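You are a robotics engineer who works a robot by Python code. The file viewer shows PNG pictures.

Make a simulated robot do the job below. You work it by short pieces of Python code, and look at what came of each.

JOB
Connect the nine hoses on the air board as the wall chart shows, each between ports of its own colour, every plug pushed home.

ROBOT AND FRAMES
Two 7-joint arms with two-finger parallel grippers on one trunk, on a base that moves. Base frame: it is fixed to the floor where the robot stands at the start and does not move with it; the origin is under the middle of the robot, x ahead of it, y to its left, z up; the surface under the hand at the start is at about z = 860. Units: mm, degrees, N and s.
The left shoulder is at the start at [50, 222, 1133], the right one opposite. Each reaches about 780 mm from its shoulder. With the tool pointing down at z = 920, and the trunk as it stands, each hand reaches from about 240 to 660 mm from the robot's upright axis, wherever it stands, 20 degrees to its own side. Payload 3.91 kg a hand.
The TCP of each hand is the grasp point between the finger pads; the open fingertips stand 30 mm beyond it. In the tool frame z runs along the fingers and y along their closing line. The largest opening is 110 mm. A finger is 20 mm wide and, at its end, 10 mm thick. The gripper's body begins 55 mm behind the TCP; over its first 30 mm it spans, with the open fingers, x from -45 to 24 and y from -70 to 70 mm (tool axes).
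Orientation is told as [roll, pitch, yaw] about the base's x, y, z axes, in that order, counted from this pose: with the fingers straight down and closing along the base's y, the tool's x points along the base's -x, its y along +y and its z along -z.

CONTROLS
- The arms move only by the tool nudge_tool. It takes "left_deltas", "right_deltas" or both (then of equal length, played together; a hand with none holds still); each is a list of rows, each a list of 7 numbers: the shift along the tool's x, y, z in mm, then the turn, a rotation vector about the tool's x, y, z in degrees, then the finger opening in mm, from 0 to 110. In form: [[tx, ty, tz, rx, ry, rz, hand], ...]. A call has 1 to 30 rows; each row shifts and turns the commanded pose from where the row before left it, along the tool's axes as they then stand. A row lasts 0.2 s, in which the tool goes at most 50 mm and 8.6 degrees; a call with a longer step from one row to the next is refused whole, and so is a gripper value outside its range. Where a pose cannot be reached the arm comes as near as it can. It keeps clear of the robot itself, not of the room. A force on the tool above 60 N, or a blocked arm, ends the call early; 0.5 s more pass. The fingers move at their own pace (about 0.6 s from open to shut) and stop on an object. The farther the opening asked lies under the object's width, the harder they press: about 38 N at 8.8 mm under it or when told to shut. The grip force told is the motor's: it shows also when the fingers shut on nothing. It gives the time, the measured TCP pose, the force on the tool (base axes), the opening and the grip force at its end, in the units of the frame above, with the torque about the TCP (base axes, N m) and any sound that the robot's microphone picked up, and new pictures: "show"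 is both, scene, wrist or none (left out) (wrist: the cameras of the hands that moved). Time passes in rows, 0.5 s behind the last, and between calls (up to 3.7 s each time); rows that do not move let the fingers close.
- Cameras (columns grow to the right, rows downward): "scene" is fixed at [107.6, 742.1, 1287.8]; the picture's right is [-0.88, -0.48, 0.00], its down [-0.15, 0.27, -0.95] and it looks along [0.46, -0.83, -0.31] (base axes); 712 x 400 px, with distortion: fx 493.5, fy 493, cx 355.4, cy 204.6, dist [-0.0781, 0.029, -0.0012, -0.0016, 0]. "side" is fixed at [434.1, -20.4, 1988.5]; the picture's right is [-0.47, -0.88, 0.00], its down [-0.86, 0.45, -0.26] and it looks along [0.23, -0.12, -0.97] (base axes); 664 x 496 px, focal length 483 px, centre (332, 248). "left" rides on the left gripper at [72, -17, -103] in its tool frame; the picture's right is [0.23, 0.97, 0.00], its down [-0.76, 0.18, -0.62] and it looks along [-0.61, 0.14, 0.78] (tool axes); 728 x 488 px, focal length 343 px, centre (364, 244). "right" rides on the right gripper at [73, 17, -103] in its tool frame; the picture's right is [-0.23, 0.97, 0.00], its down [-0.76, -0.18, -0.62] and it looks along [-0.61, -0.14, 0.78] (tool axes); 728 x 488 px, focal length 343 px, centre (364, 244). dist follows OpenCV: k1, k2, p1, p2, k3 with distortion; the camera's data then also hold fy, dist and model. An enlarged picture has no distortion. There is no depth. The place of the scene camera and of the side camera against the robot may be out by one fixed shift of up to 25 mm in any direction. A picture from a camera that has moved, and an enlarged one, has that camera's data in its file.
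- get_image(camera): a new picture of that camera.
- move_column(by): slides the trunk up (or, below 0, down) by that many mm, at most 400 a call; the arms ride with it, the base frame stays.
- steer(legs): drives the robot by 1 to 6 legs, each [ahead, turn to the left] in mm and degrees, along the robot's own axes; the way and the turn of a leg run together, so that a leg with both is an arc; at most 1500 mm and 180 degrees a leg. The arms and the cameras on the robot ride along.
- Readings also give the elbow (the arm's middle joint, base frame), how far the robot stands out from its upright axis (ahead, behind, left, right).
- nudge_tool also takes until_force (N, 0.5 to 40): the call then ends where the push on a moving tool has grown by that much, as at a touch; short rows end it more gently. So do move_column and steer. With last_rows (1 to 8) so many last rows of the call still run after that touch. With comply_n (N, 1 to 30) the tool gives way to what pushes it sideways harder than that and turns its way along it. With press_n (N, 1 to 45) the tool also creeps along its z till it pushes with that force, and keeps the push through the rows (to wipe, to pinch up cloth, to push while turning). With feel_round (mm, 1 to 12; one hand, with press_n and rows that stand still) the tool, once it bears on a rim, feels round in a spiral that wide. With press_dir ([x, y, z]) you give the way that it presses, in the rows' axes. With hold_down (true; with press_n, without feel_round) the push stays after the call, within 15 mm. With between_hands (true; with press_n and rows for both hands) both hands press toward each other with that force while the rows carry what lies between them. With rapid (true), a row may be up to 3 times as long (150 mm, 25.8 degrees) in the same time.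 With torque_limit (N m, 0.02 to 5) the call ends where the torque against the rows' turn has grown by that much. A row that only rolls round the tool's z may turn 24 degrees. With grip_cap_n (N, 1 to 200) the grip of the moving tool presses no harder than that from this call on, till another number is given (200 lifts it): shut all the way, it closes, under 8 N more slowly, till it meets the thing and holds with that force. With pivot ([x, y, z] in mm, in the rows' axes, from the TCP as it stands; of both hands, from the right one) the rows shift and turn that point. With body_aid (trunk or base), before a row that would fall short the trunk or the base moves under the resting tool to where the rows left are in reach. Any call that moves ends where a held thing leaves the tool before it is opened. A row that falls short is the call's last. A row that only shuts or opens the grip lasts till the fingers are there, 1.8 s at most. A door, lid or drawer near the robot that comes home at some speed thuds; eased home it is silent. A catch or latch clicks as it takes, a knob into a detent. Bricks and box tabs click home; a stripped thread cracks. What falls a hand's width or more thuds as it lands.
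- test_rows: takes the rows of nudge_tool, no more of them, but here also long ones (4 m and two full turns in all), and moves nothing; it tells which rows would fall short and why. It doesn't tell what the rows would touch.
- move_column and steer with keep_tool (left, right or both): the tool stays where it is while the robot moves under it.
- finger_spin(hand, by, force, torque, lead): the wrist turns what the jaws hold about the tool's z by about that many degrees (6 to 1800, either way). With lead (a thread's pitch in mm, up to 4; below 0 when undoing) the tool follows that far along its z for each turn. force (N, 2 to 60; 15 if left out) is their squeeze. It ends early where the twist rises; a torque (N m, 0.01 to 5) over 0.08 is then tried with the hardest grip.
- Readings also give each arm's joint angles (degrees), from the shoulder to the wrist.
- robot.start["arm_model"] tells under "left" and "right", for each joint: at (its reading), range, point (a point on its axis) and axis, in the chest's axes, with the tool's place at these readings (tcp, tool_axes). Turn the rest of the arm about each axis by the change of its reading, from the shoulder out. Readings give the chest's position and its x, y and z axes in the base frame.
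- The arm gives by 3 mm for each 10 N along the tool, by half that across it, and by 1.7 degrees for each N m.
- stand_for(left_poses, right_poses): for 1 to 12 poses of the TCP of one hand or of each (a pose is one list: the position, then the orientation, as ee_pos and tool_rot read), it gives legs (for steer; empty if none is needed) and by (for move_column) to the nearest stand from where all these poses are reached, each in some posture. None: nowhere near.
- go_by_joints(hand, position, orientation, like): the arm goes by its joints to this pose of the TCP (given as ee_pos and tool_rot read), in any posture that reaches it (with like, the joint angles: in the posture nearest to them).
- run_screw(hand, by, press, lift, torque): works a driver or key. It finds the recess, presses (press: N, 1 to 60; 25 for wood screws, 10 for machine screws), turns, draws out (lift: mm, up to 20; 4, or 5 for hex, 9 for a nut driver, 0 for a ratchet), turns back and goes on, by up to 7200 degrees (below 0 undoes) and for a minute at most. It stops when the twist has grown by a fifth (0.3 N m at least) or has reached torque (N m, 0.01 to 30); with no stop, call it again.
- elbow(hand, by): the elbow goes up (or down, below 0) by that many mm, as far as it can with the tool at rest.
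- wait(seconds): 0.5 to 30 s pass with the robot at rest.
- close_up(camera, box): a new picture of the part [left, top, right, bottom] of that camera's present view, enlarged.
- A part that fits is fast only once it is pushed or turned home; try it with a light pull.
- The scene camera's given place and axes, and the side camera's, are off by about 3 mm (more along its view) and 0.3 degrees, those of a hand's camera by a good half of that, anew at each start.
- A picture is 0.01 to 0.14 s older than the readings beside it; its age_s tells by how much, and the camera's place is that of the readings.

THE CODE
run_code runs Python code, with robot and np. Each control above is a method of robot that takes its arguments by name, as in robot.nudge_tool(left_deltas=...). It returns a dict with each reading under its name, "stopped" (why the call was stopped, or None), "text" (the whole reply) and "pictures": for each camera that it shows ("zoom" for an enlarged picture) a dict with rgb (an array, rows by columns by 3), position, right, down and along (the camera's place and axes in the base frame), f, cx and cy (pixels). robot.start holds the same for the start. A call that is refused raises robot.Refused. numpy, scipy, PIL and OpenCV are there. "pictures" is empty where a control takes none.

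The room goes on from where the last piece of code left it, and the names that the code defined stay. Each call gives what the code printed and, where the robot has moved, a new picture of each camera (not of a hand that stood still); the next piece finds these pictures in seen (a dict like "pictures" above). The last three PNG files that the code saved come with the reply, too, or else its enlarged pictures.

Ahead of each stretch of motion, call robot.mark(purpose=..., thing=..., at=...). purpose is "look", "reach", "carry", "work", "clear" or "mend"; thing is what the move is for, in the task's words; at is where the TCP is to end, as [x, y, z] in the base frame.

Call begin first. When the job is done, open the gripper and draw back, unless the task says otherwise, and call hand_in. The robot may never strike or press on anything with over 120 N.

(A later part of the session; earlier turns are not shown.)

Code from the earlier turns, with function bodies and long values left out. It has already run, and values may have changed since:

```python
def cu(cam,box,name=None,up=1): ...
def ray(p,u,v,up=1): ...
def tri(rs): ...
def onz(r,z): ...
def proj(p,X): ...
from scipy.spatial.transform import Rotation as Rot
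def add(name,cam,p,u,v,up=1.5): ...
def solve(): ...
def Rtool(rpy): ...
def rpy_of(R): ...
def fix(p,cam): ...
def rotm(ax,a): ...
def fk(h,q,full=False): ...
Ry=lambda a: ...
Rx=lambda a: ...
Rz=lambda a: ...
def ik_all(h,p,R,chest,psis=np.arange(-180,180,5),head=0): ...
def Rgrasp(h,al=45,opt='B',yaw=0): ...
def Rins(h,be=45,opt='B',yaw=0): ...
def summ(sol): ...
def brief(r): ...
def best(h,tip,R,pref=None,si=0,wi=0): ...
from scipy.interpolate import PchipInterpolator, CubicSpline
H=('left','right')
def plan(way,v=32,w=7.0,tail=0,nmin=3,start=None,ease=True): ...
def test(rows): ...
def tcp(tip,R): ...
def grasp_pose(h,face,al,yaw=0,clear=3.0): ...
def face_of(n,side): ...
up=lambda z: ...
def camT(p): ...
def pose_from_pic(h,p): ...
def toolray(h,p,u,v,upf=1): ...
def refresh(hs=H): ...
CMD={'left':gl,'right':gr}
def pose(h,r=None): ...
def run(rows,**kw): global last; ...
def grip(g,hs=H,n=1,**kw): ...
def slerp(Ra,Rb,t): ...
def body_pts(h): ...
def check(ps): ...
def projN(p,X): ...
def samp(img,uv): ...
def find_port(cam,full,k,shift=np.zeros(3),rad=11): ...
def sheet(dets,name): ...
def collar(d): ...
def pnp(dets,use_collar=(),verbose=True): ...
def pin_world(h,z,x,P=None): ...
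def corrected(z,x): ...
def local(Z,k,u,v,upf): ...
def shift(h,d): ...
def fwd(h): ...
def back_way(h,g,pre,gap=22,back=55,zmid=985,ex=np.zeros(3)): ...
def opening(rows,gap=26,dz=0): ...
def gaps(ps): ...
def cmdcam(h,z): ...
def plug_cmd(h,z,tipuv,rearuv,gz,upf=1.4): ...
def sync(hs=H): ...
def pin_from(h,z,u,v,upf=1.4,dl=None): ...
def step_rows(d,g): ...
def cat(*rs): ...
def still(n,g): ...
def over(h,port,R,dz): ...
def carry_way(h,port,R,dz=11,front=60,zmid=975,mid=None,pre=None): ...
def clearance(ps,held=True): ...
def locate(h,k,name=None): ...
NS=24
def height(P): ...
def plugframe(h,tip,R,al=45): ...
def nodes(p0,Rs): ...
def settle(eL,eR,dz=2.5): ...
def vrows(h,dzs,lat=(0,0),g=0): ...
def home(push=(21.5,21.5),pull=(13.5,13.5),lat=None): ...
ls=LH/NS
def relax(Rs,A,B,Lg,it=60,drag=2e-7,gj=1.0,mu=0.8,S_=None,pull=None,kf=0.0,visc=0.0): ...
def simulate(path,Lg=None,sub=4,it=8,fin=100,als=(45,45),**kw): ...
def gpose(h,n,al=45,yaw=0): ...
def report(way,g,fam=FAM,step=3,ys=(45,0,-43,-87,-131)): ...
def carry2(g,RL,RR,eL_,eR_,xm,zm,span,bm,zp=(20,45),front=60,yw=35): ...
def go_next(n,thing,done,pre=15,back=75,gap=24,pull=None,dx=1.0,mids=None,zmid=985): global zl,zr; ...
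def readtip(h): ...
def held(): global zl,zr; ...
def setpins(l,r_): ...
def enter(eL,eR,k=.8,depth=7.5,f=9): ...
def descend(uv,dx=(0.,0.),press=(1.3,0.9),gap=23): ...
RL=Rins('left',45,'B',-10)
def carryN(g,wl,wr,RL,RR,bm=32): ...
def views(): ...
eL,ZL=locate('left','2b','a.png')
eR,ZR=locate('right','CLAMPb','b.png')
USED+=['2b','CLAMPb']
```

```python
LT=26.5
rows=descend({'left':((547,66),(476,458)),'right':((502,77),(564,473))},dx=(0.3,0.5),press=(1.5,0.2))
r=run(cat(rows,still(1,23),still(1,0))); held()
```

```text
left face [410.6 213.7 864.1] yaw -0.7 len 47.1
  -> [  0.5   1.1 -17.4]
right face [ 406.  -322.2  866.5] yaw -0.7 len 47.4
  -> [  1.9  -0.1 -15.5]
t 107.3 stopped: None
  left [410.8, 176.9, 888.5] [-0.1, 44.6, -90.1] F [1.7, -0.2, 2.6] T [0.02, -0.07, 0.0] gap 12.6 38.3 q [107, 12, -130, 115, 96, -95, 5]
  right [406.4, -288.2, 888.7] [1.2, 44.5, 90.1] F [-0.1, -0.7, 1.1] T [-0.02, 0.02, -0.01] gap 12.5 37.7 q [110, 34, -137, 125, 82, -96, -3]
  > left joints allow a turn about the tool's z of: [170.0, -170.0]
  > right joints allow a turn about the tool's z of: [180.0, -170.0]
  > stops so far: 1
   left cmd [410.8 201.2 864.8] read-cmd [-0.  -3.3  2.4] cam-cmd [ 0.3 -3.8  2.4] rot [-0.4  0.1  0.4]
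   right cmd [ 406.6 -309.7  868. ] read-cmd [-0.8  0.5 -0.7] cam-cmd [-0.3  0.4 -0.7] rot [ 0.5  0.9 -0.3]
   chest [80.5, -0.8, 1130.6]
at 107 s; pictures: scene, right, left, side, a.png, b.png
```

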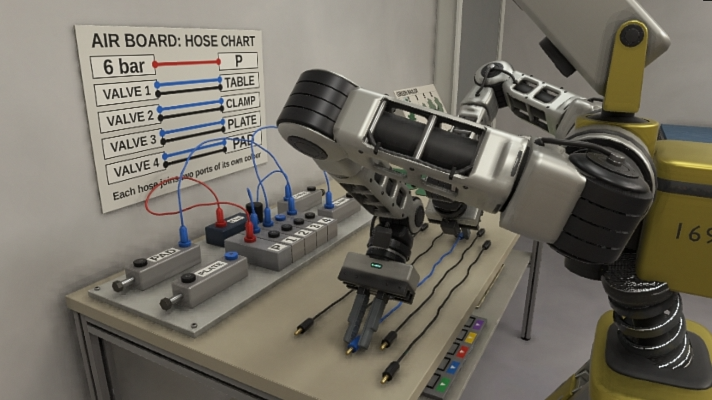

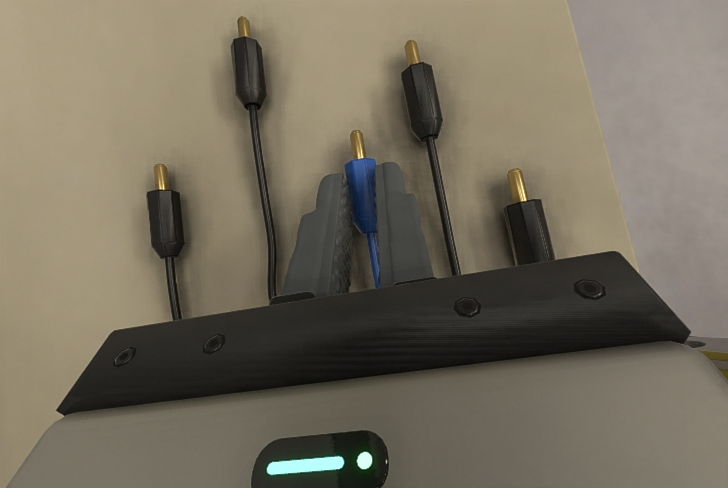

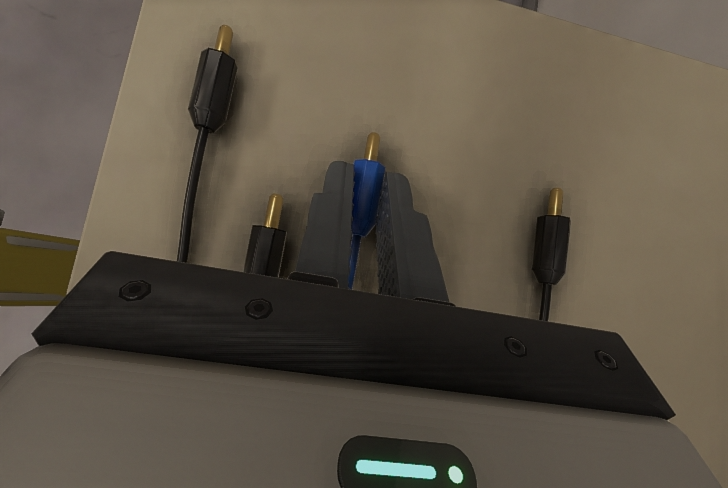

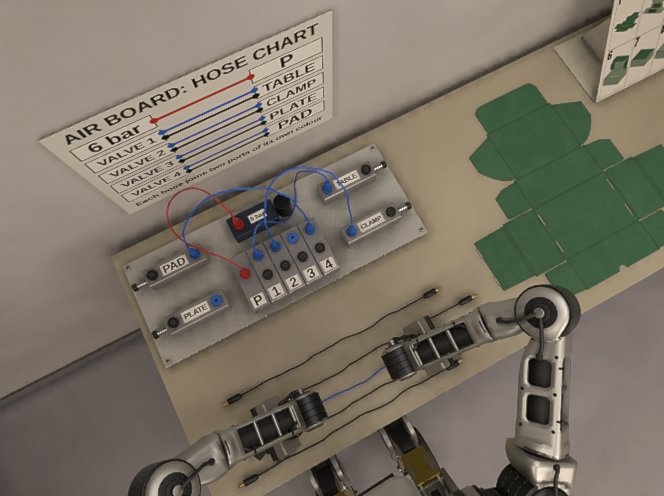

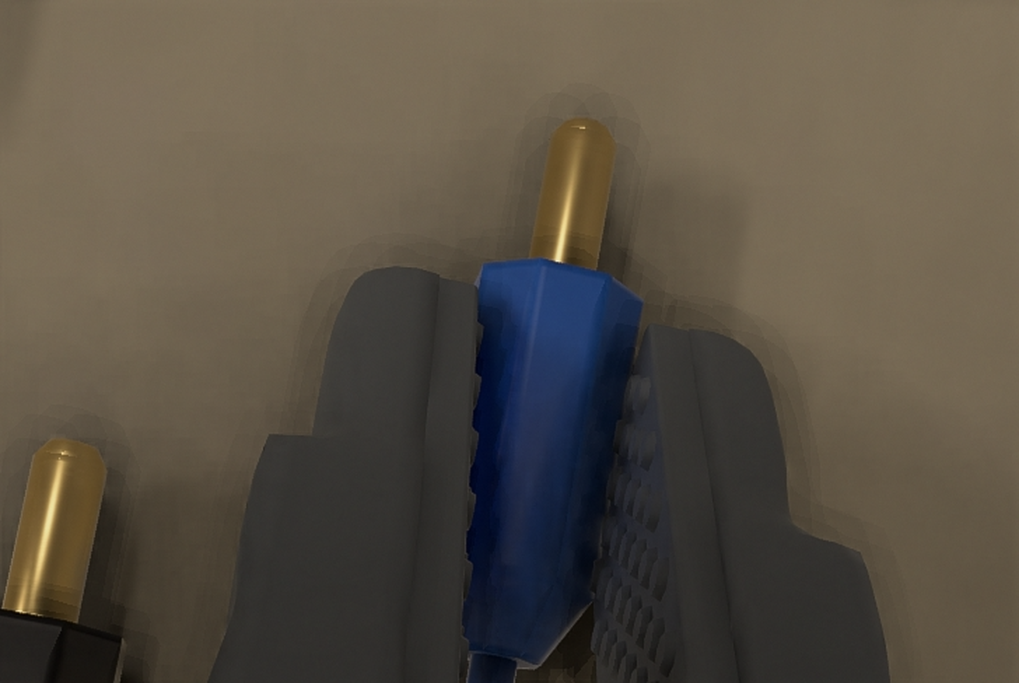

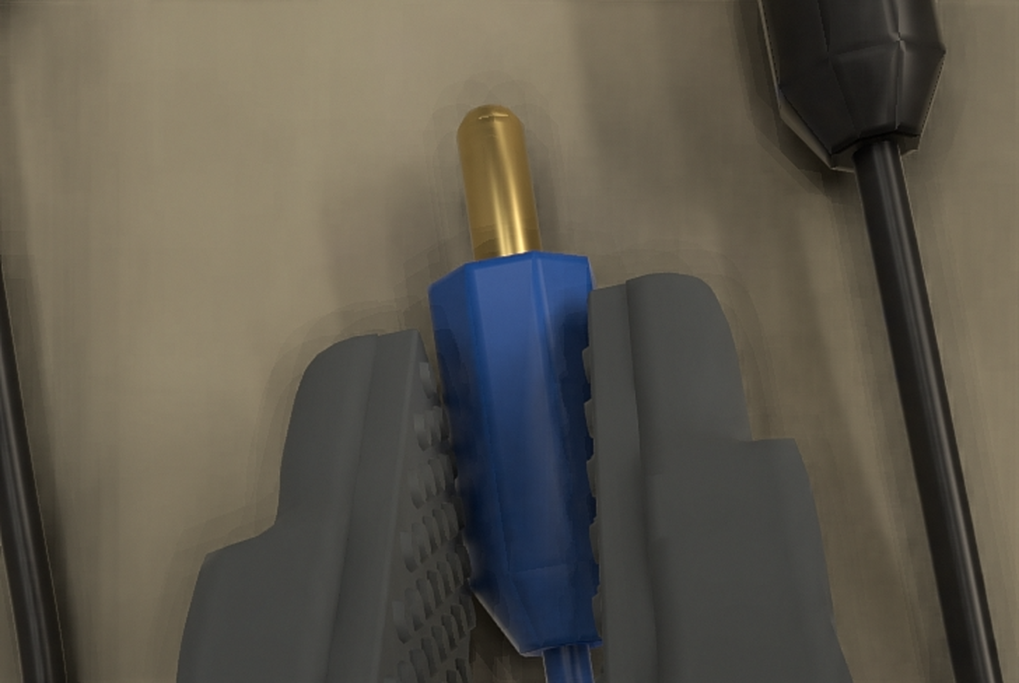

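```python
setpins((584,117),(488,104))
OFF={'left':np.array([-2.0,1.8,-1.0]),'right':np.array([-3.6,0.8,-4.6])}
RL=Rins('left',45,'B',-8); RR=Rins('right',45,'B',5)
eL_,eR_=over('left','PLATEb',RL,9),over('right','3b',RR,9)
way=carryN(dict(CMD),[(500,150,1050),(640,135,1040),eL_],[(520,-185,1050),(680,-97,1040),eR_],RL,RR)
rows,ps=plan(way,w=7.6); clearance(ps); print(min(gaps(ps))); t_=test(rows)
o=simulate({h:[CMD[h]]+ps[h] for h in H},105,kf=.015,sub=3); print([x[NS//2].round().astype(int).tolist() for x in o[2::2]])
if 'every row' in t_['text'] and o[-1][NS//2][0]>760:
    robot.mark(purpose='carry',thing='blue hose to valve 3 and PLATE',at=tcp(eL_,RL)); r=run(rows)
    eL,ZL=locate('left','PLATEb','a.png'); eR,ZR=locate('right','3b','b.png'); views()
```

```text
left [17.8  0.1 50.9] 27.39
right [19.2  0.9 51.6] 28.81
least clearance of the hand bodies (48, 'left', 0, [388.0, 106.0, 907.0])
88
TEST 22 rows: every row is in reach
[[445, -53, 859], [498, -47, 898], [555, -38, 958], [608, -27, 1025], [651, -14, 1079], [699, 3, 1113], [752, 22, 1141], [799, 36, 1163], [830, 40, 1154], [849, 40, 1121], [856, 40, 1112]]
t 112.1 stopped: None
  left [687.6, 126.7, 975.3] [-0.3, -44.7, -7.7] F [-0.5, 0.0, 0.0] T [0.01, 0.01, 0.0] gap 12.6 38.2 q [108, 31, -119, 93, 60, -46, 73]
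  right [741.2, -92.4, 979.1] [0.8, -44.1, 4.6] F [-0.4, 0.2, 0.1] T [-0.01, 0.0, 0.0] gap 12.4 38.3 q [104, 18, -118, 73, 69, -46, 66]
  > left joints allow a turn about the tool's z of: [260.0, -180.0]
  > right joints allow a turn about the tool's z of: [170.0, -240.0]
  > stops so far: 1
   left cmd [708.9 125.2 955.7] read-cmd [-0.4 -1.5 -1.7] cam-cmd [-2.  -0.7 -1.1] rot [-0.2  0.3  0.1]
   right cmd [760.8 -89.1 960.7] read-cmd [ 1.2 -1.3 -3.2] cam-cmd [ 1.3 -1.  -2.1] rot [0.5 0.9 0.2]
   chest [80.6, -0.6, 1131.0]
   pnp dx [-1.49, 0.92, -0.33, 0.01, -0.13, -0.13] sd [0.11, 0.18, 0.23] n 6 cost 2.9 []
left PLATEb pin-port [-1.73, -1.99, 9.16] used ['PADk', 'PLATEb', 'PLATEk', '1k', '2k', '3b'] true-cmd [-3.7 -0.1 -0.8] tilt [-0.1 -0.2]
   pnp dx [-3.43, 2.95, -0.99, -0.25, 0.09, -0.19] sd [0.24, 0.14, 0.35] n 4 cost 3.0 []
right 3b pin-port [0.64, 0.46, 10.43] used ['TABLEk', '3b', '3k', '4k'] true-cmd [-2.5  1.2 -3.1] tilt [-1.   0.2]
at 113 s; pictures: scene, right, left, side, a.png, b.png, c.png
```

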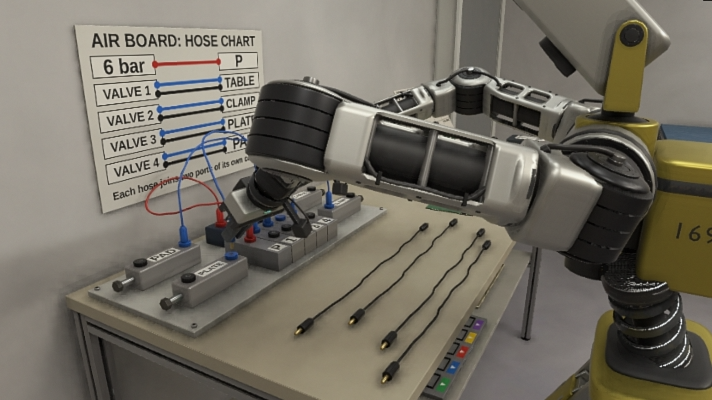

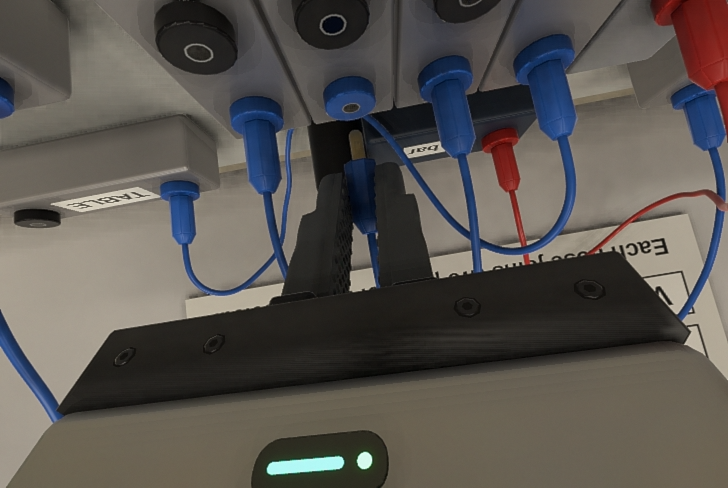

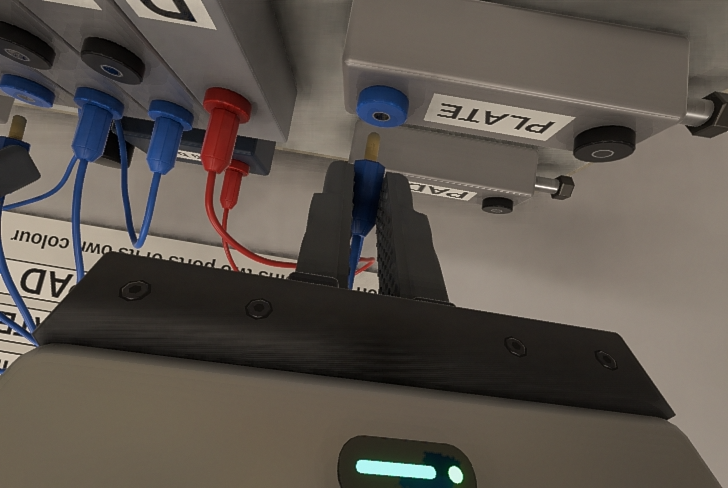

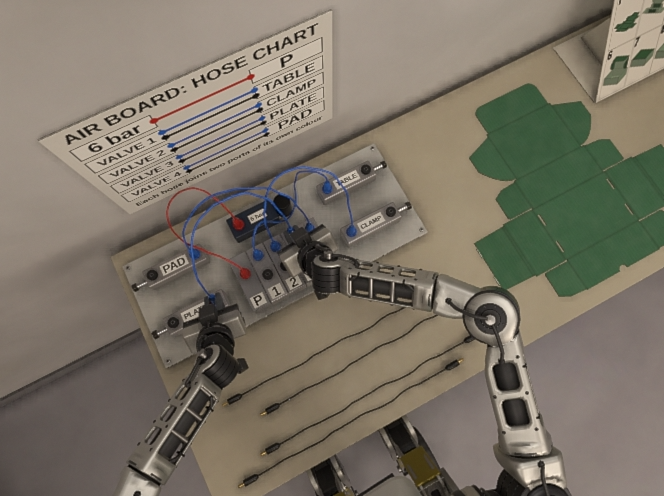

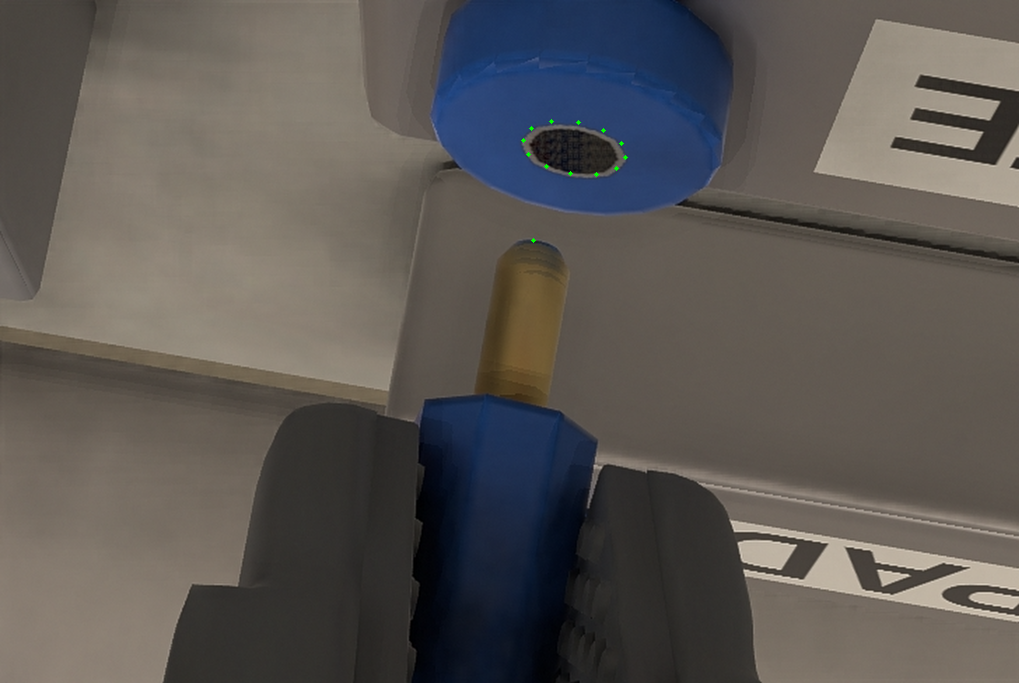

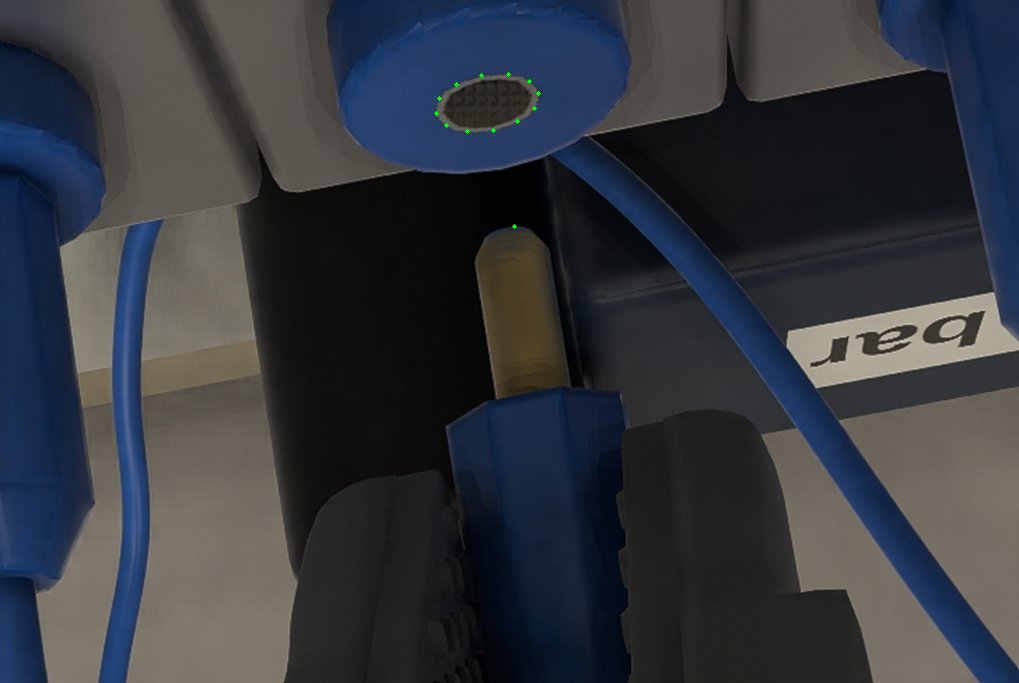

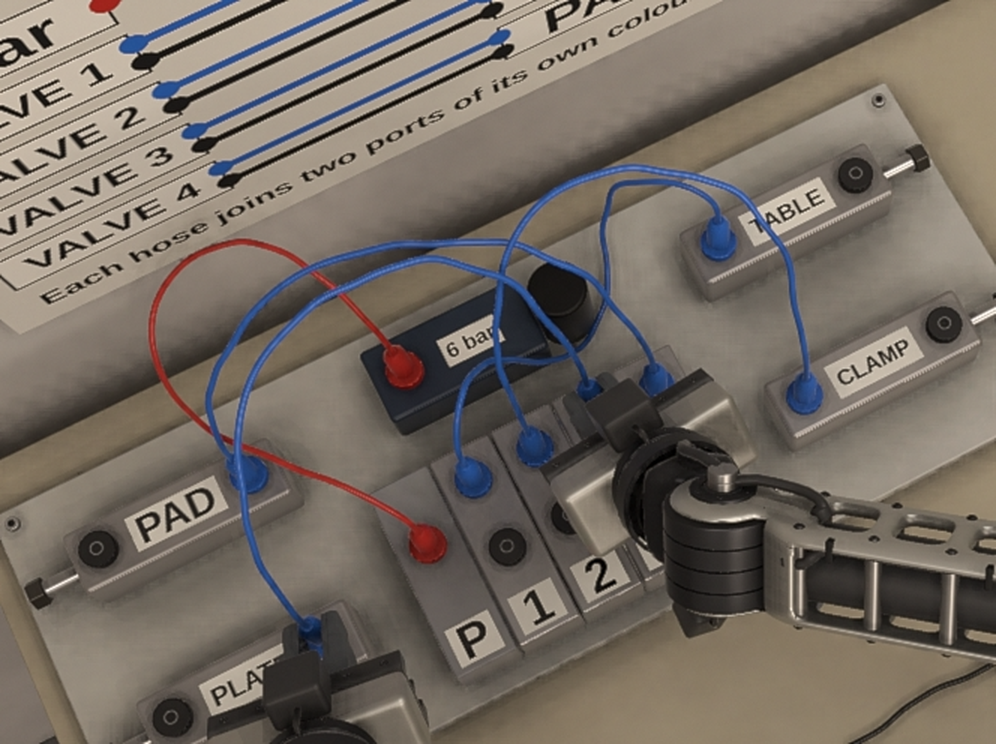

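```python
robot.mark(purpose='work',thing='blue plugs into PLATE and valve 3',at=tcp(CMD['left'][0]-up(23),RL))
def entered(r):
    if r['stopped']: return False
    return all(r[h+'_mean force'][2]<5.2 and np.linalg.norm(r[h+'_mean force'][:2])<6 for h in H)
r=enter(eL,eR,k=.72)
if entered(r): r=home((22,22),(15.5,16))
```

```text
t 114.6 stopped: None
  left [689.9, 127.8, 961.8] [-0.7, -44.8, -7.7] F [-1.5, -2.0, 3.4] T [-0.14, -0.06, -0.07] gap 12.6 37.5 q [107, 31, -121, 92, 58, -44, 75]
  right [739.6, -92.2, 963.3] [1.2, -44.6, 4.6] F [1.6, 2.4, 2.8] T [0.13, -0.16, 0.04] gap 12.4 38.2 q [103, 18, -119, 74, 67, -43, 69]
  > left joints allow a turn about the tool's z of: [260.0, -180.0]
  > right joints allow a turn about the tool's z of: [170.0, -250.0]
  > stops so far: 1
   left cmd [710.1 126.6 939. ] read-cmd [ 0.7 -2.   1.5] cam-cmd [ 1.  -1.6  0.5] rot [-0.5  0.3 -0.2]
   right cmd [760.4 -89.4 942.8] read-cmd [ 0.2 -0.5 -0.8] cam-cmd [ 1.8  0.1 -0.5] rot [0.8 0.5 0.4]
   chest [80.1, -0.7, 1131.0]
mean [-0.88, -2.36, 3.05] [1.89, 1.8, 3.22]
t 117.5 stopped: None
  left [689.0, 128.4, 950.3] [-0.4, -44.5, -7.7] F [-0.3, -0.9, -4.5] T [-0.08, 0.02, -0.03] gap 12.6 37.8 q [105, 30, -120, 92, 56, -45, 75]
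  right [740.4, -90.6, 952.3] [1.0, -44.3, 4.4] F [-0.1, 3.4, -3.7] T [0.03, -0.06, 0.03] gap 12.4 37.7 q [102, 18, -119, 74, 65, -44, 70]
  > left joints allow a turn about the tool's z of: [260.0, -180.0]
  > right joints allow a turn about the tool's z of: [170.0, -250.0]
  > heard: snap, snap
  > stops so far: 1
   left cmd [709.9 126.1 932.5] read-cmd [-0.1 -0.8 -3.6] cam-cmd [-0.2 -0.7 -2. ] rot [-0.2  0.5  0. ]
   right cmd [760.7 -89.  936.8] read-cmd [ 0.5  0.6 -5.9] cam-cmd [ 1.   0.1 -3.4] rot [0.7 0.8 0.1]
   chest [81.4, -0.3, 1130.9]
mean [-0.09, -1.28, -3.39] [0.05, 2.65, -2.89]
at 118 s; pictures: scene, right, left, side, a.png, b.png
```

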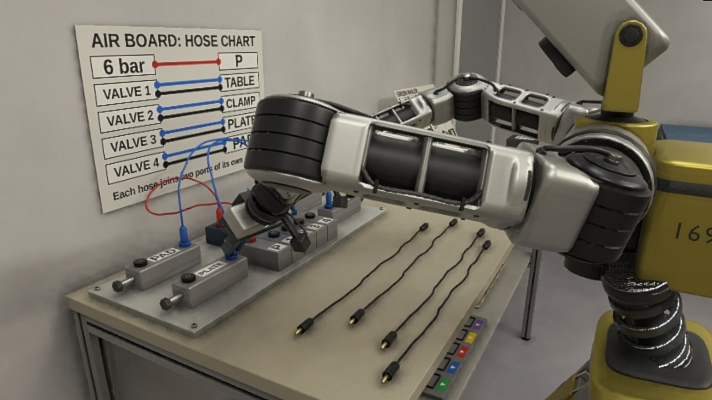

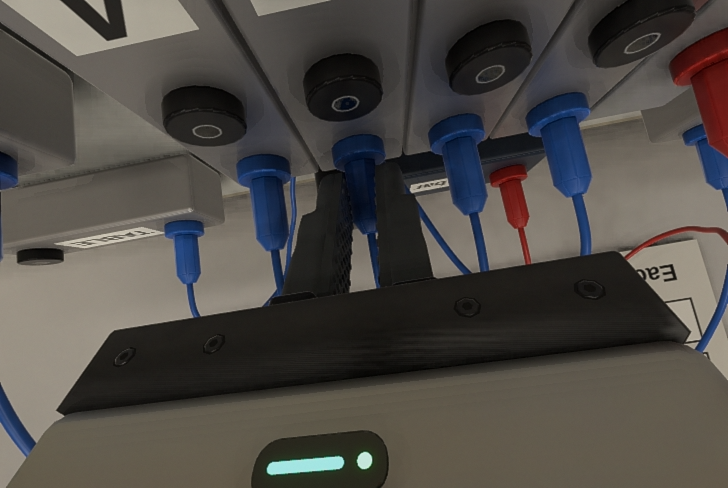

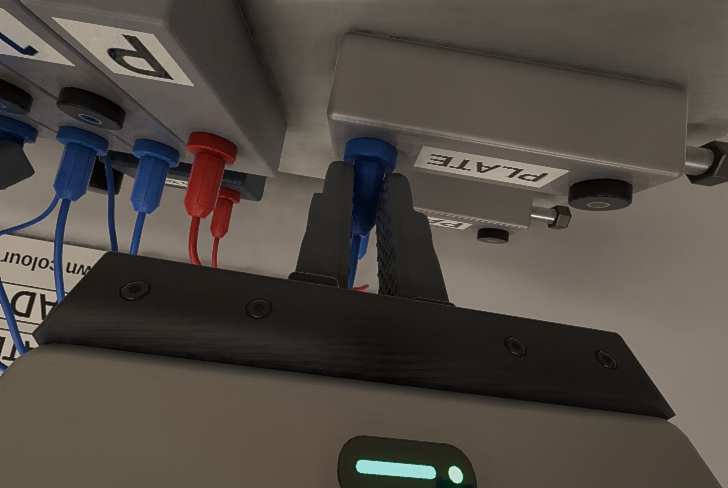

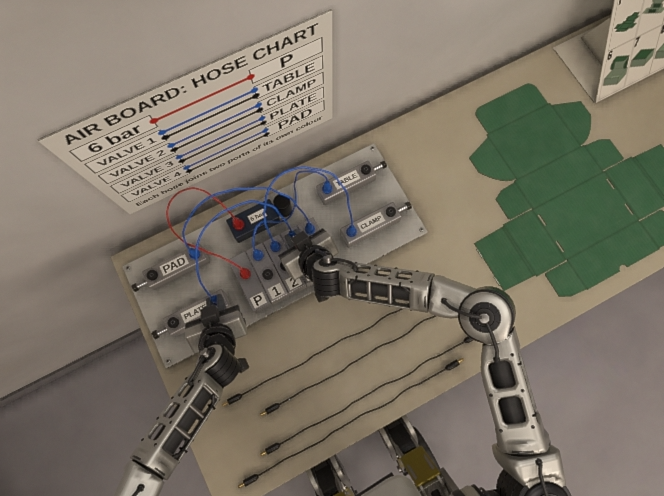

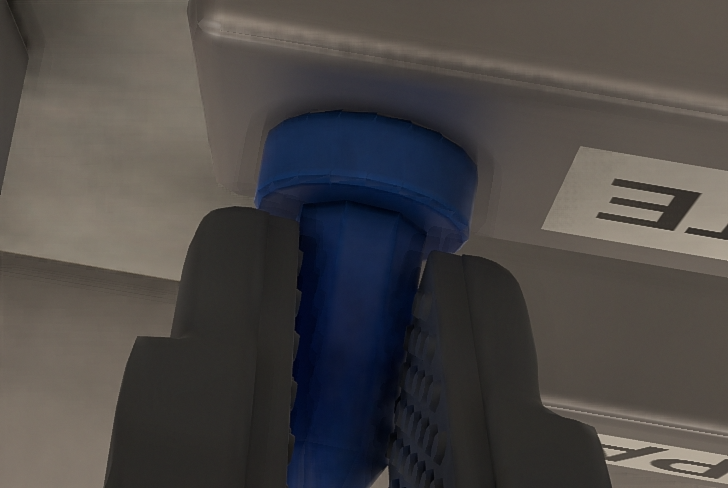

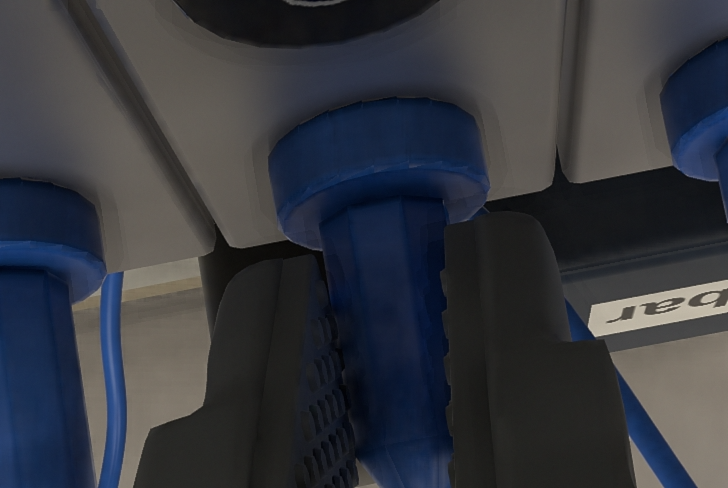

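```python
USED+=['3b','PLATEb']
pL2=cu('side',[170,350,310,490],'a.png',1.5); pR2=cu('side',[365,240,505,380],'b.png',1.5)
OB=[[(759,-43,951),(765,-45,1000),(785,-50,1050),(805,-70,1105),(820,-120,1135),(805,-180,1115),(765,-210,1070),(725,-215,1010),(709,-213,951),(709,-213,920)],
[(759,-87,920),(759,-87,951),(765,-85,1000),(780,-70,1060),(795,-20,1120),(785,50,1125),(750,110,1070),(720,128,1010),(709,126,951),(709,126,920)],
[(759,-131,920),(759,-131,951),(770,-125,1010),(795,-90,1080),(825,0,1115),(840,90,1080),(835,125,1010),(829,126,951)],
[(734,45,920),(734,45,951),(748,55,987),(783,86,1000),(813,119,1000)],[(759,1,920),(759,1,951),(770,-5,990),(790,-20,1000)]]
def obs_pts(OB):
    P=[]
    for l in OB:
        l=np.array(l,float); s_=np.r_[0,np.cumsum(np.linalg.norm(np.diff(l,axis=0),axis=1))]; t=np.arange(0,s_[-1],3.); P.append(PchipInterpolator(s_,l)(t))
    return P
import inspect
def add_obst(Q,F,Kn,S_):
    """other hoses as soft rails that can be pushed toward the wall"""
    if not OBP: return
    M=np.vstack([Q[:-1]*(1-t)+Q[1:]*t for t in(0,.33,.66)]); id_=np.tile(np.arange(NS-1),3); tt=np.repeat([0,.33,.66],NS-1)
    for j,P in enumerate(OBP):
        sh=S_.setdefault(('sh',j),np.zeros(len(P))); Pp=P+sh[:,None]*[1,0,0]
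        D=M[:,None]-Pp[None]; d=np.linalg.norm(D,axis=2); 
        for i in np.where(d.min(1)<9)[0]:
            k=d[i].argmin(); n=D[i,k]/d[i,k]; f=1e-5*(9-d[i,k])
            for ii,w in((id_[i],1-tt[i]),(id_[i]+1,tt[i])): F[ii]+=f*w*n; Kn[ii]+=1e-5*w*np.outer(n,n)
            hgt=max(P[k,2]-951,0); want=f*max(-n[0],0)*hgt**3/9
            sh+=np.clip((want-sh[k])*.02,-.3,.6)*np.clip((P[:,2]-951)/max(hgt,20),0,1.5)*np.exp(-((np.arange(len(P))-k)/60.)**2)
        np.clip(sh,0,None,out=sh)
OBP=obs_pts(OB)
_height=height
def relax(Rs,A,B,Lg,it=60,drag=2e-7,mu=0.8,S_=None,kf=0.0):
    w=ls/Lg**3; kp=1e-3; kc=3e-5; kt=1e-5; idx=np.maximum.outer(np.arange(NS),np.arange(NS)); KF=6.
    D=np.zeros((NS+1,NS)); D[np.arange(NS),np.arange(NS)]=1; D[np.arange(1,NS+1),np.arange(NS)]=-1; ew=np.ones(NS+1); ew[[0,-1]]=2
    for _ in range(it):
        P=nodes(A[0],Rs); T=Rs[:,:,2]*ls
        Ra=np.concatenate([A[1][None],Rs]); Rb=np.concatenate([Rs,B[1][None]])
        lo=Rot.from_matrix(Ra.transpose(0,2,1)@Rb).as_rotvec()/ls*ew[:,None]
        an=S_.get('pl',np.zeros_like(lo)); e=KF*(lo-an); en=np.linalg.norm(e,axis=1)+1e-12; sc=np.minimum(1,kf/en); e*=sc[:,None]; S_['pl']=lo-e/KF; m_=lo+e; kj=1+KF*np.where(sc<1,.5,1)
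        ph=(Ra@m_[:,:,None])[:,:,0]
        F=np.zeros((NS,3)); F[:,2]-=w; Kn=np.zeros((NS,3,3)); Q=P[1:]
        h0=height(Q); gx=(height(Q+[.5,0,0])-h0)/.5; gy=(height(Q+[0,.5,0])-h0)/.5; n=np.c_[-gx,-gy,np.ones(NS)]; nn=np.linalg.norm(n,axis=1); n/=nn[:,None]; pen=np.clip((h0-Q[:,2])/nn,0,None)
        NN=n[:,:,None]*n[:,None,:]; F+=kc*pen[:,None]*n; Kn+=kc*(pen>0)[:,None,None]*NN
        an=S_.get('an',Q.copy()); dd=Q-an; dd-=n*(dd*n).sum(1)[:,None]; dn=np.linalg.norm(dd,axis=1)+1e-9; cap=mu*kc*pen/kt; dd*=np.minimum(1,cap/dn)[:,None]; S_['an']=Q-dd
        F-=kt*dd; Kn+=(kt*np.minimum(1,cap/dn))[:,None,None]*(np.eye(3)-NN)
        if Q[:,0].max()>690: add_obst(Q,F,Kn,S_)
        F[-1]+=kp*(B[0]-P[-1]); Kn[-1]+=kp*np.eye(3); Kn+=drag*np.eye(3)
        Fc=np.cumsum(F[::-1],0)[::-1]; tq=np.cross(T,Fc)+ph[1:]-ph[:-1]
        S=np.zeros((NS,3,3)); S[:,0,1]=T[:,2];S[:,0,2]=-T[:,1];S[:,1,0]=-T[:,2];S[:,1,2]=T[:,0];S[:,2,0]=T[:,1];S[:,2,1]=-T[:,0]
        Kc=np.cumsum(Kn[::-1],0)[::-1]
        Hs=(S.transpose(0,2,1)[:,None]@Kc[idx]@S[None]).transpose(0,2,1,3).reshape(3*NS,3*NS)+np.kron(D.T@(D*(kj*ew)[:,None])/ls,np.eye(3))+np.eye(3*NS)*(0.002+min(np.abs((T*Fc).sum(1)).max(),.05))
        d=np.linalg.solve(Hs,tq.ravel()).reshape(NS,3); m=np.abs(d).max(); d*=min(1,.08/m)
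        Rs=Rot.from_rotvec(d).as_matrix()@Rs
    return Rs
g={h:gpose(h,4) for h in H}
RL=Rins('left',45,'B',-3); RR=Rins('right',45,'B',3)
eL_,eR_=over('left','PADk',RL,9),over('right','4k',RR,9)
for wl,wr in(([(600,190,1030),(745,225,1030),eL_],[(560,-170,1030),(640,-130,1030),eR_]),):
    way=carryN(g,wl,wr,RL,RR); rows,ps=plan(way,start={h:(*g[h],0) for h in H},w=7.6)
    pth={h:[g[h]]+ps[h]+[(ps[h][-1][0]-up(z),ps[h][-1][1]) for z in(12,23)] for h in H}
    for Lg in(100,110):
        o=simulate(pth,Lg,kf=.015,sub=6,it=6,fin=40); print(Lg,[x[NS//2].round().astype(int).tolist() for x in o[2::2]]); print('   ',o[-1][::2].round().astype(int).tolist())
```

```text
100 [[545, -57, 863], [589, -43, 904], [638, -28, 959], [679, -13, 1020], [708, 0, 1063], [739, 10, 1086], [771, 21, 1097], [800, 27, 1105], [823, 30, 1072], [844, 30, 1044], [843, 30, 1022]]
    [[829, 229, 956], [835, 213, 990], [844, 181, 1010], [852, 144, 1020], [856, 106, 1025], [854, 67, 1025], [843, 30, 1022], [823, -3, 1019], [799, -33, 1016], [774, -63, 1013], [748, -92, 1007], [724, -118, 993], [711, -133, 961]]
110 [[553, -56, 869], [601, -43, 922], [647, -27, 991], [679, -12, 1055], [702, 0, 1096], [729, 11, 1117], [758, 23, 1128], [786, 31, 1132], [809, 34, 1092], [824, 36, 1070], [822, 37, 1048]]
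    [[829, 229, 956], [831, 214, 991], [835, 183, 1015], [837, 149, 1032], [837, 112, 1044], [833, 74, 1049], [822, 37, 1048], [803, 3, 1043], [783, -29, 1035], [761, -60, 1026], [741, -91, 1014], [721, -118, 995], [711, -133, 961]]
at 118 s; pictures: a.png, b.png
```

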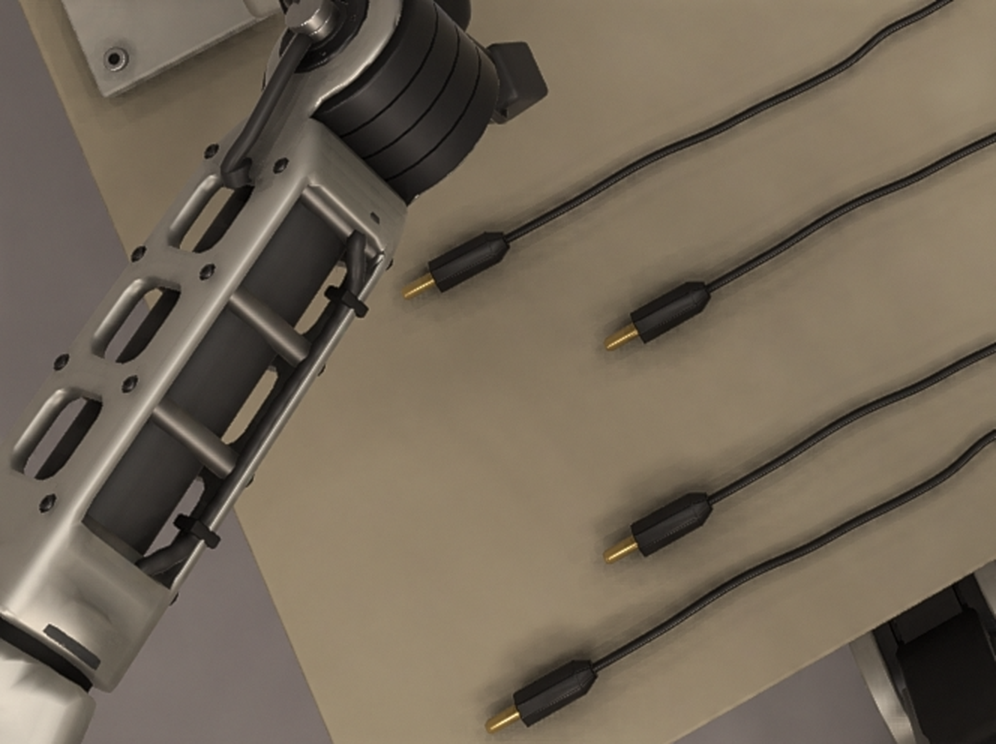

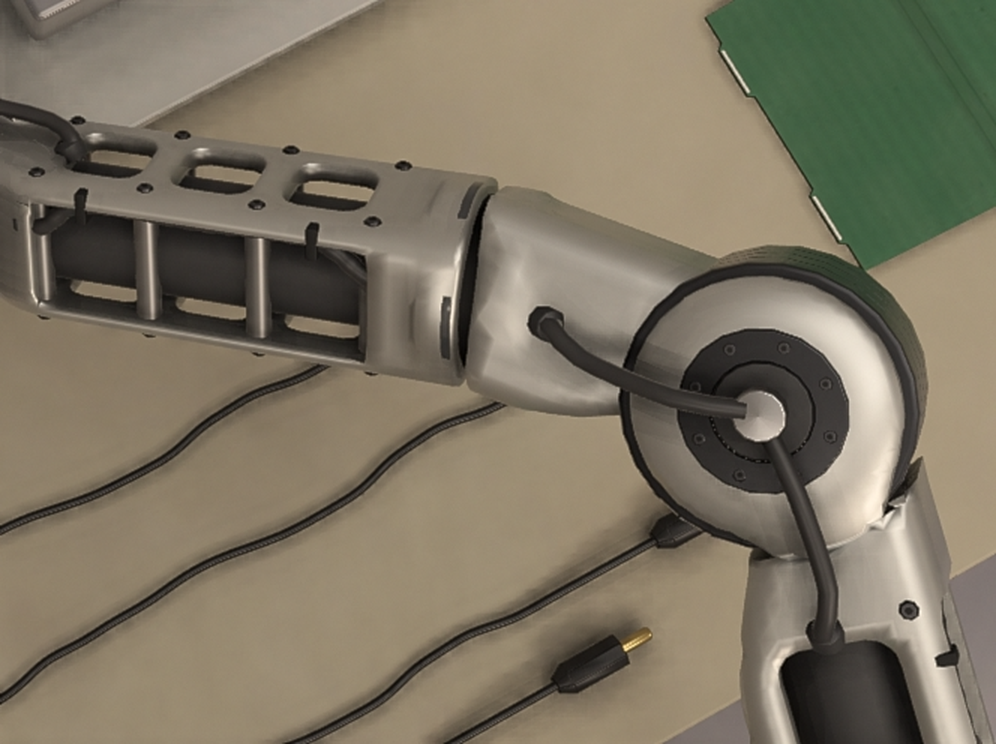

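```python
OFFG={'left':np.array([0.,-2.0,-0.3]),'right':np.array([-1.4,0.5,-2.0])}
g,r=go_next(4,'black hose for valve 4 and PAD','blue hose of valve 3',dx=0.5,back=65,zmid=965)
```

```text
least clearance of the hand bodies (51, 'left', 19, [529.0, 103.0, 910.0])
gaps 82
TEST 21 rows: every row is in reach
t 122.8 stopped: None
  left [504.4, 171.4, 902.0] [-0.4, 45.0, -90.0] F [0.1, 0.4, 0.2] T [0.01, 0.0, -0.04] gap 24.5 0.1 q [108, 8, -132, 94, 98, -95, -14]
  right [504.0, -294.7, 903.8] [0.4, 44.4, 90.1] F [0.3, 0.0, 0.0] T [0.01, 0.02, 0.0] gap 25.1 0.0 q [108, 32, -132, 104, 81, -97, -22]
  > left joints allow a turn about the tool's z of: [150.0, -190.0]
  > right joints allow a turn about the tool's z of: [200.0, -150.0]
  > stops so far: 1
   left cmd [504.5 194.5 881.7] read-cmd [-0.3 -1.9 -0.9] cam-cmd [ 0.3 -2.8 -2.3] rot [-0.   0.3  0.3]
   right cmd [ 505.2 -315.1  883.4] read-cmd [-1.4 -0.6 -1. ] cam-cmd [-1.1  0.1 -2.3] rot [ 0.6  0.3 -0.2]
   chest [81.0, -0.0, 1132.4]
at 123 s; pictures: scene, right, left, side, a.png, b.png, c.png
```

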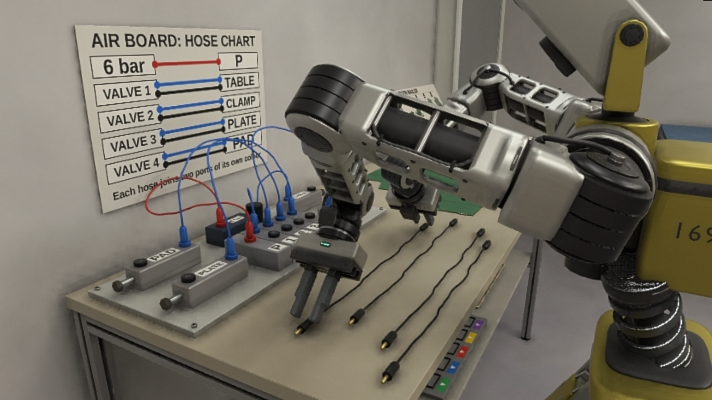

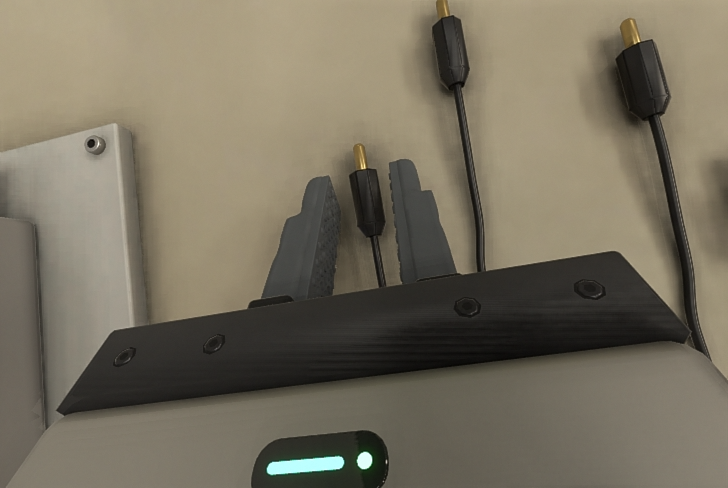

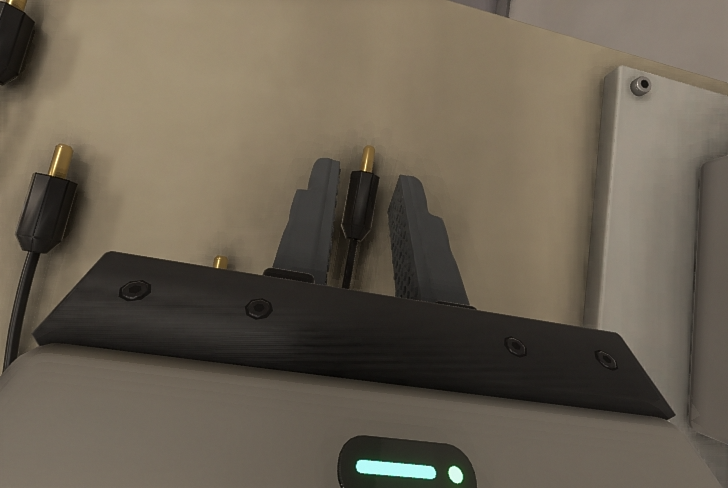

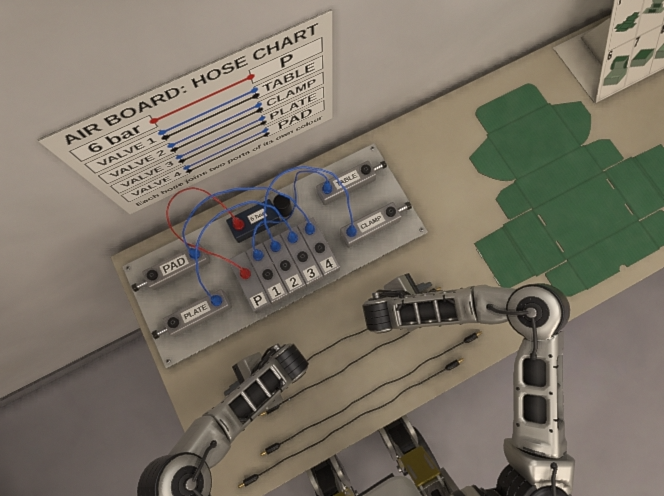

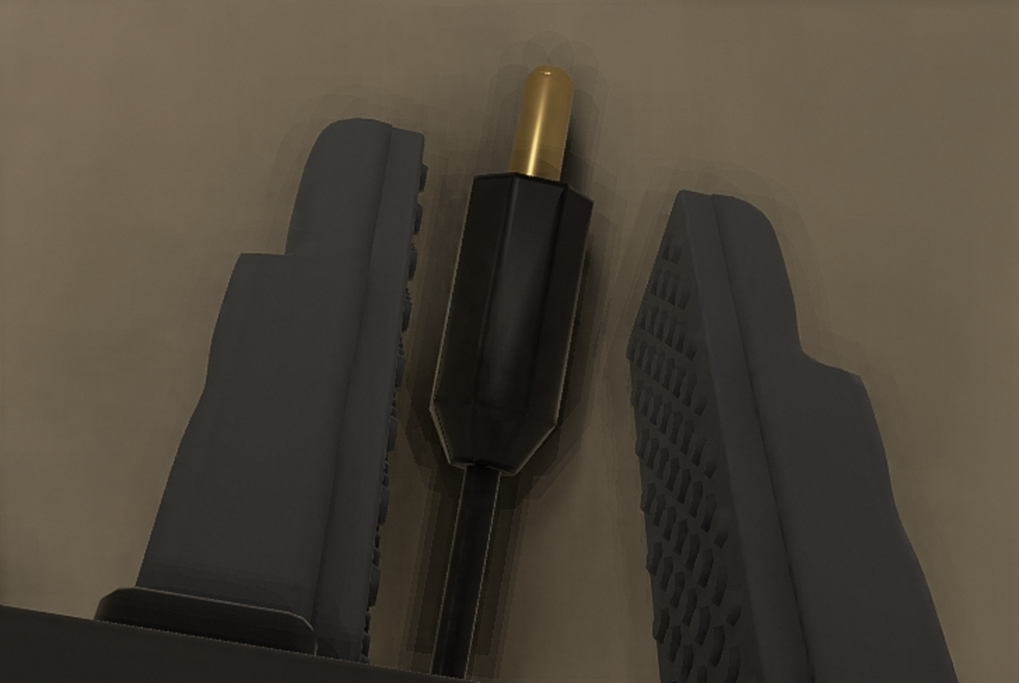

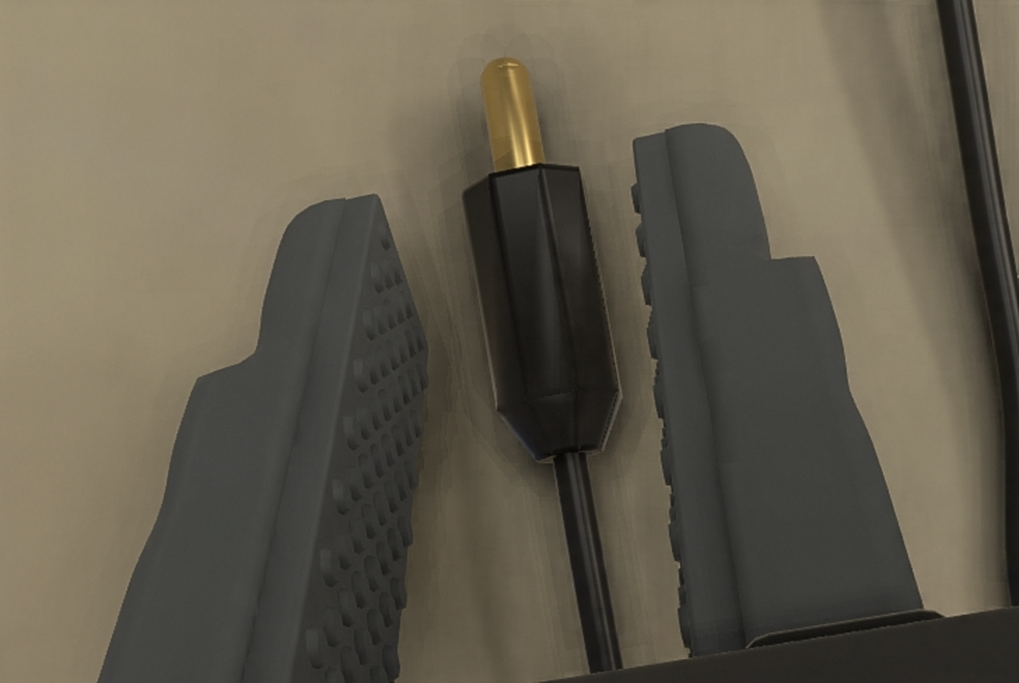

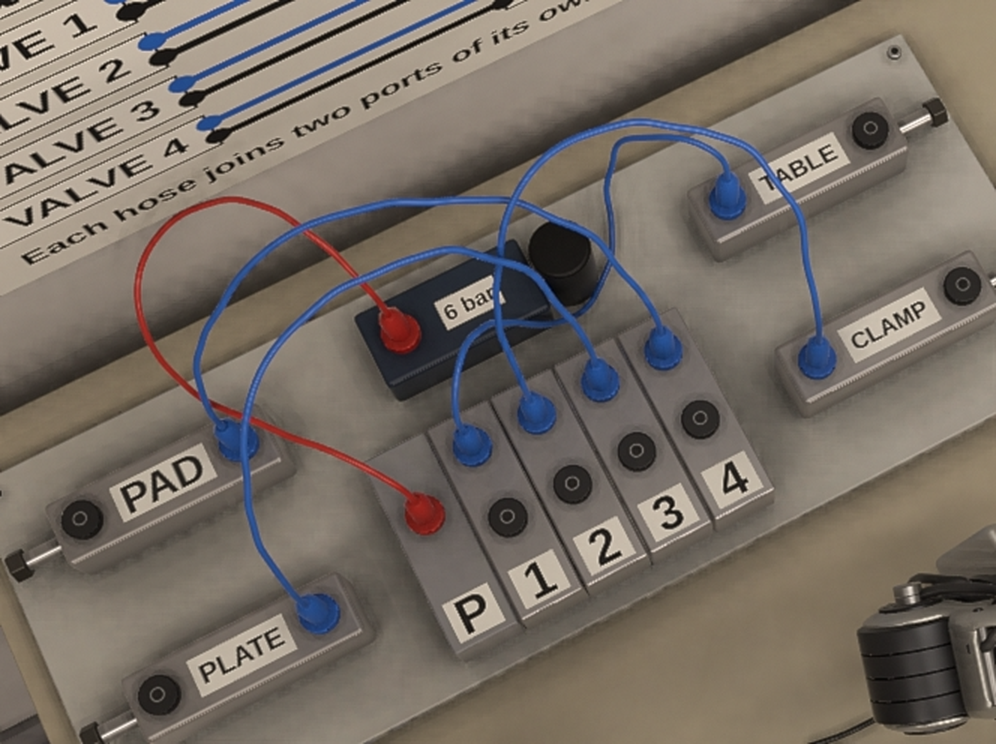

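```python
LT=26.2
rows=descend({'left':((550,65),(483,466)),'right':((503,57),(571,454))},press=(1.5,0.5))
r=run(cat(rows,still(1,23),still(1,0))); held()
```

```text
left face [504.8 206.8 867.1] yaw 0.1 len 47.0
  -> [  0.4   0.  -13.9]
right face [ 505.8 -329.6  867.1] yaw 0.1 len 47.5
  -> [  0.6  -2.4 -15. ]
t 124.6 stopped: None
  left [504.0, 172.4, 888.9] [-0.5, 44.8, -90.1] F [-0.4, 0.4, -0.1] T [-0.02, 0.02, -0.02] gap 12.7 37.7 q [106, 8, -133, 93, 96, -94, -13]
  right [506.2, -295.7, 887.3] [0.6, 44.7, 90.4] F [0.5, -0.4, 3.0] T [-0.05, -0.04, 0.01] gap 12.4 38.1 q [106, 31, -133, 103, 80, -95, -21]
  > left joints allow a turn about the tool's z of: [150.0, -180.0]
  > right joints allow a turn about the tool's z of: [200.0, -150.0]
  > stops so far: 1
   left cmd [504.8 194.6 867.8] read-cmd [-1.1 -1.  -0.2] cam-cmd [-0.7 -3.8  0.1] rot [-0.2  0.4  0.2]
   right cmd [ 505.8 -317.4  868.3] read-cmd [ 0.3  0.6 -2.4] cam-cmd [-0.8  0.7 -0.8] rot [ 0.3  0.4 -0.1]
   chest [81.0, 0.2, 1132.4]
at 125 s; pictures: scene, right, left, side, a.png, b.png
```

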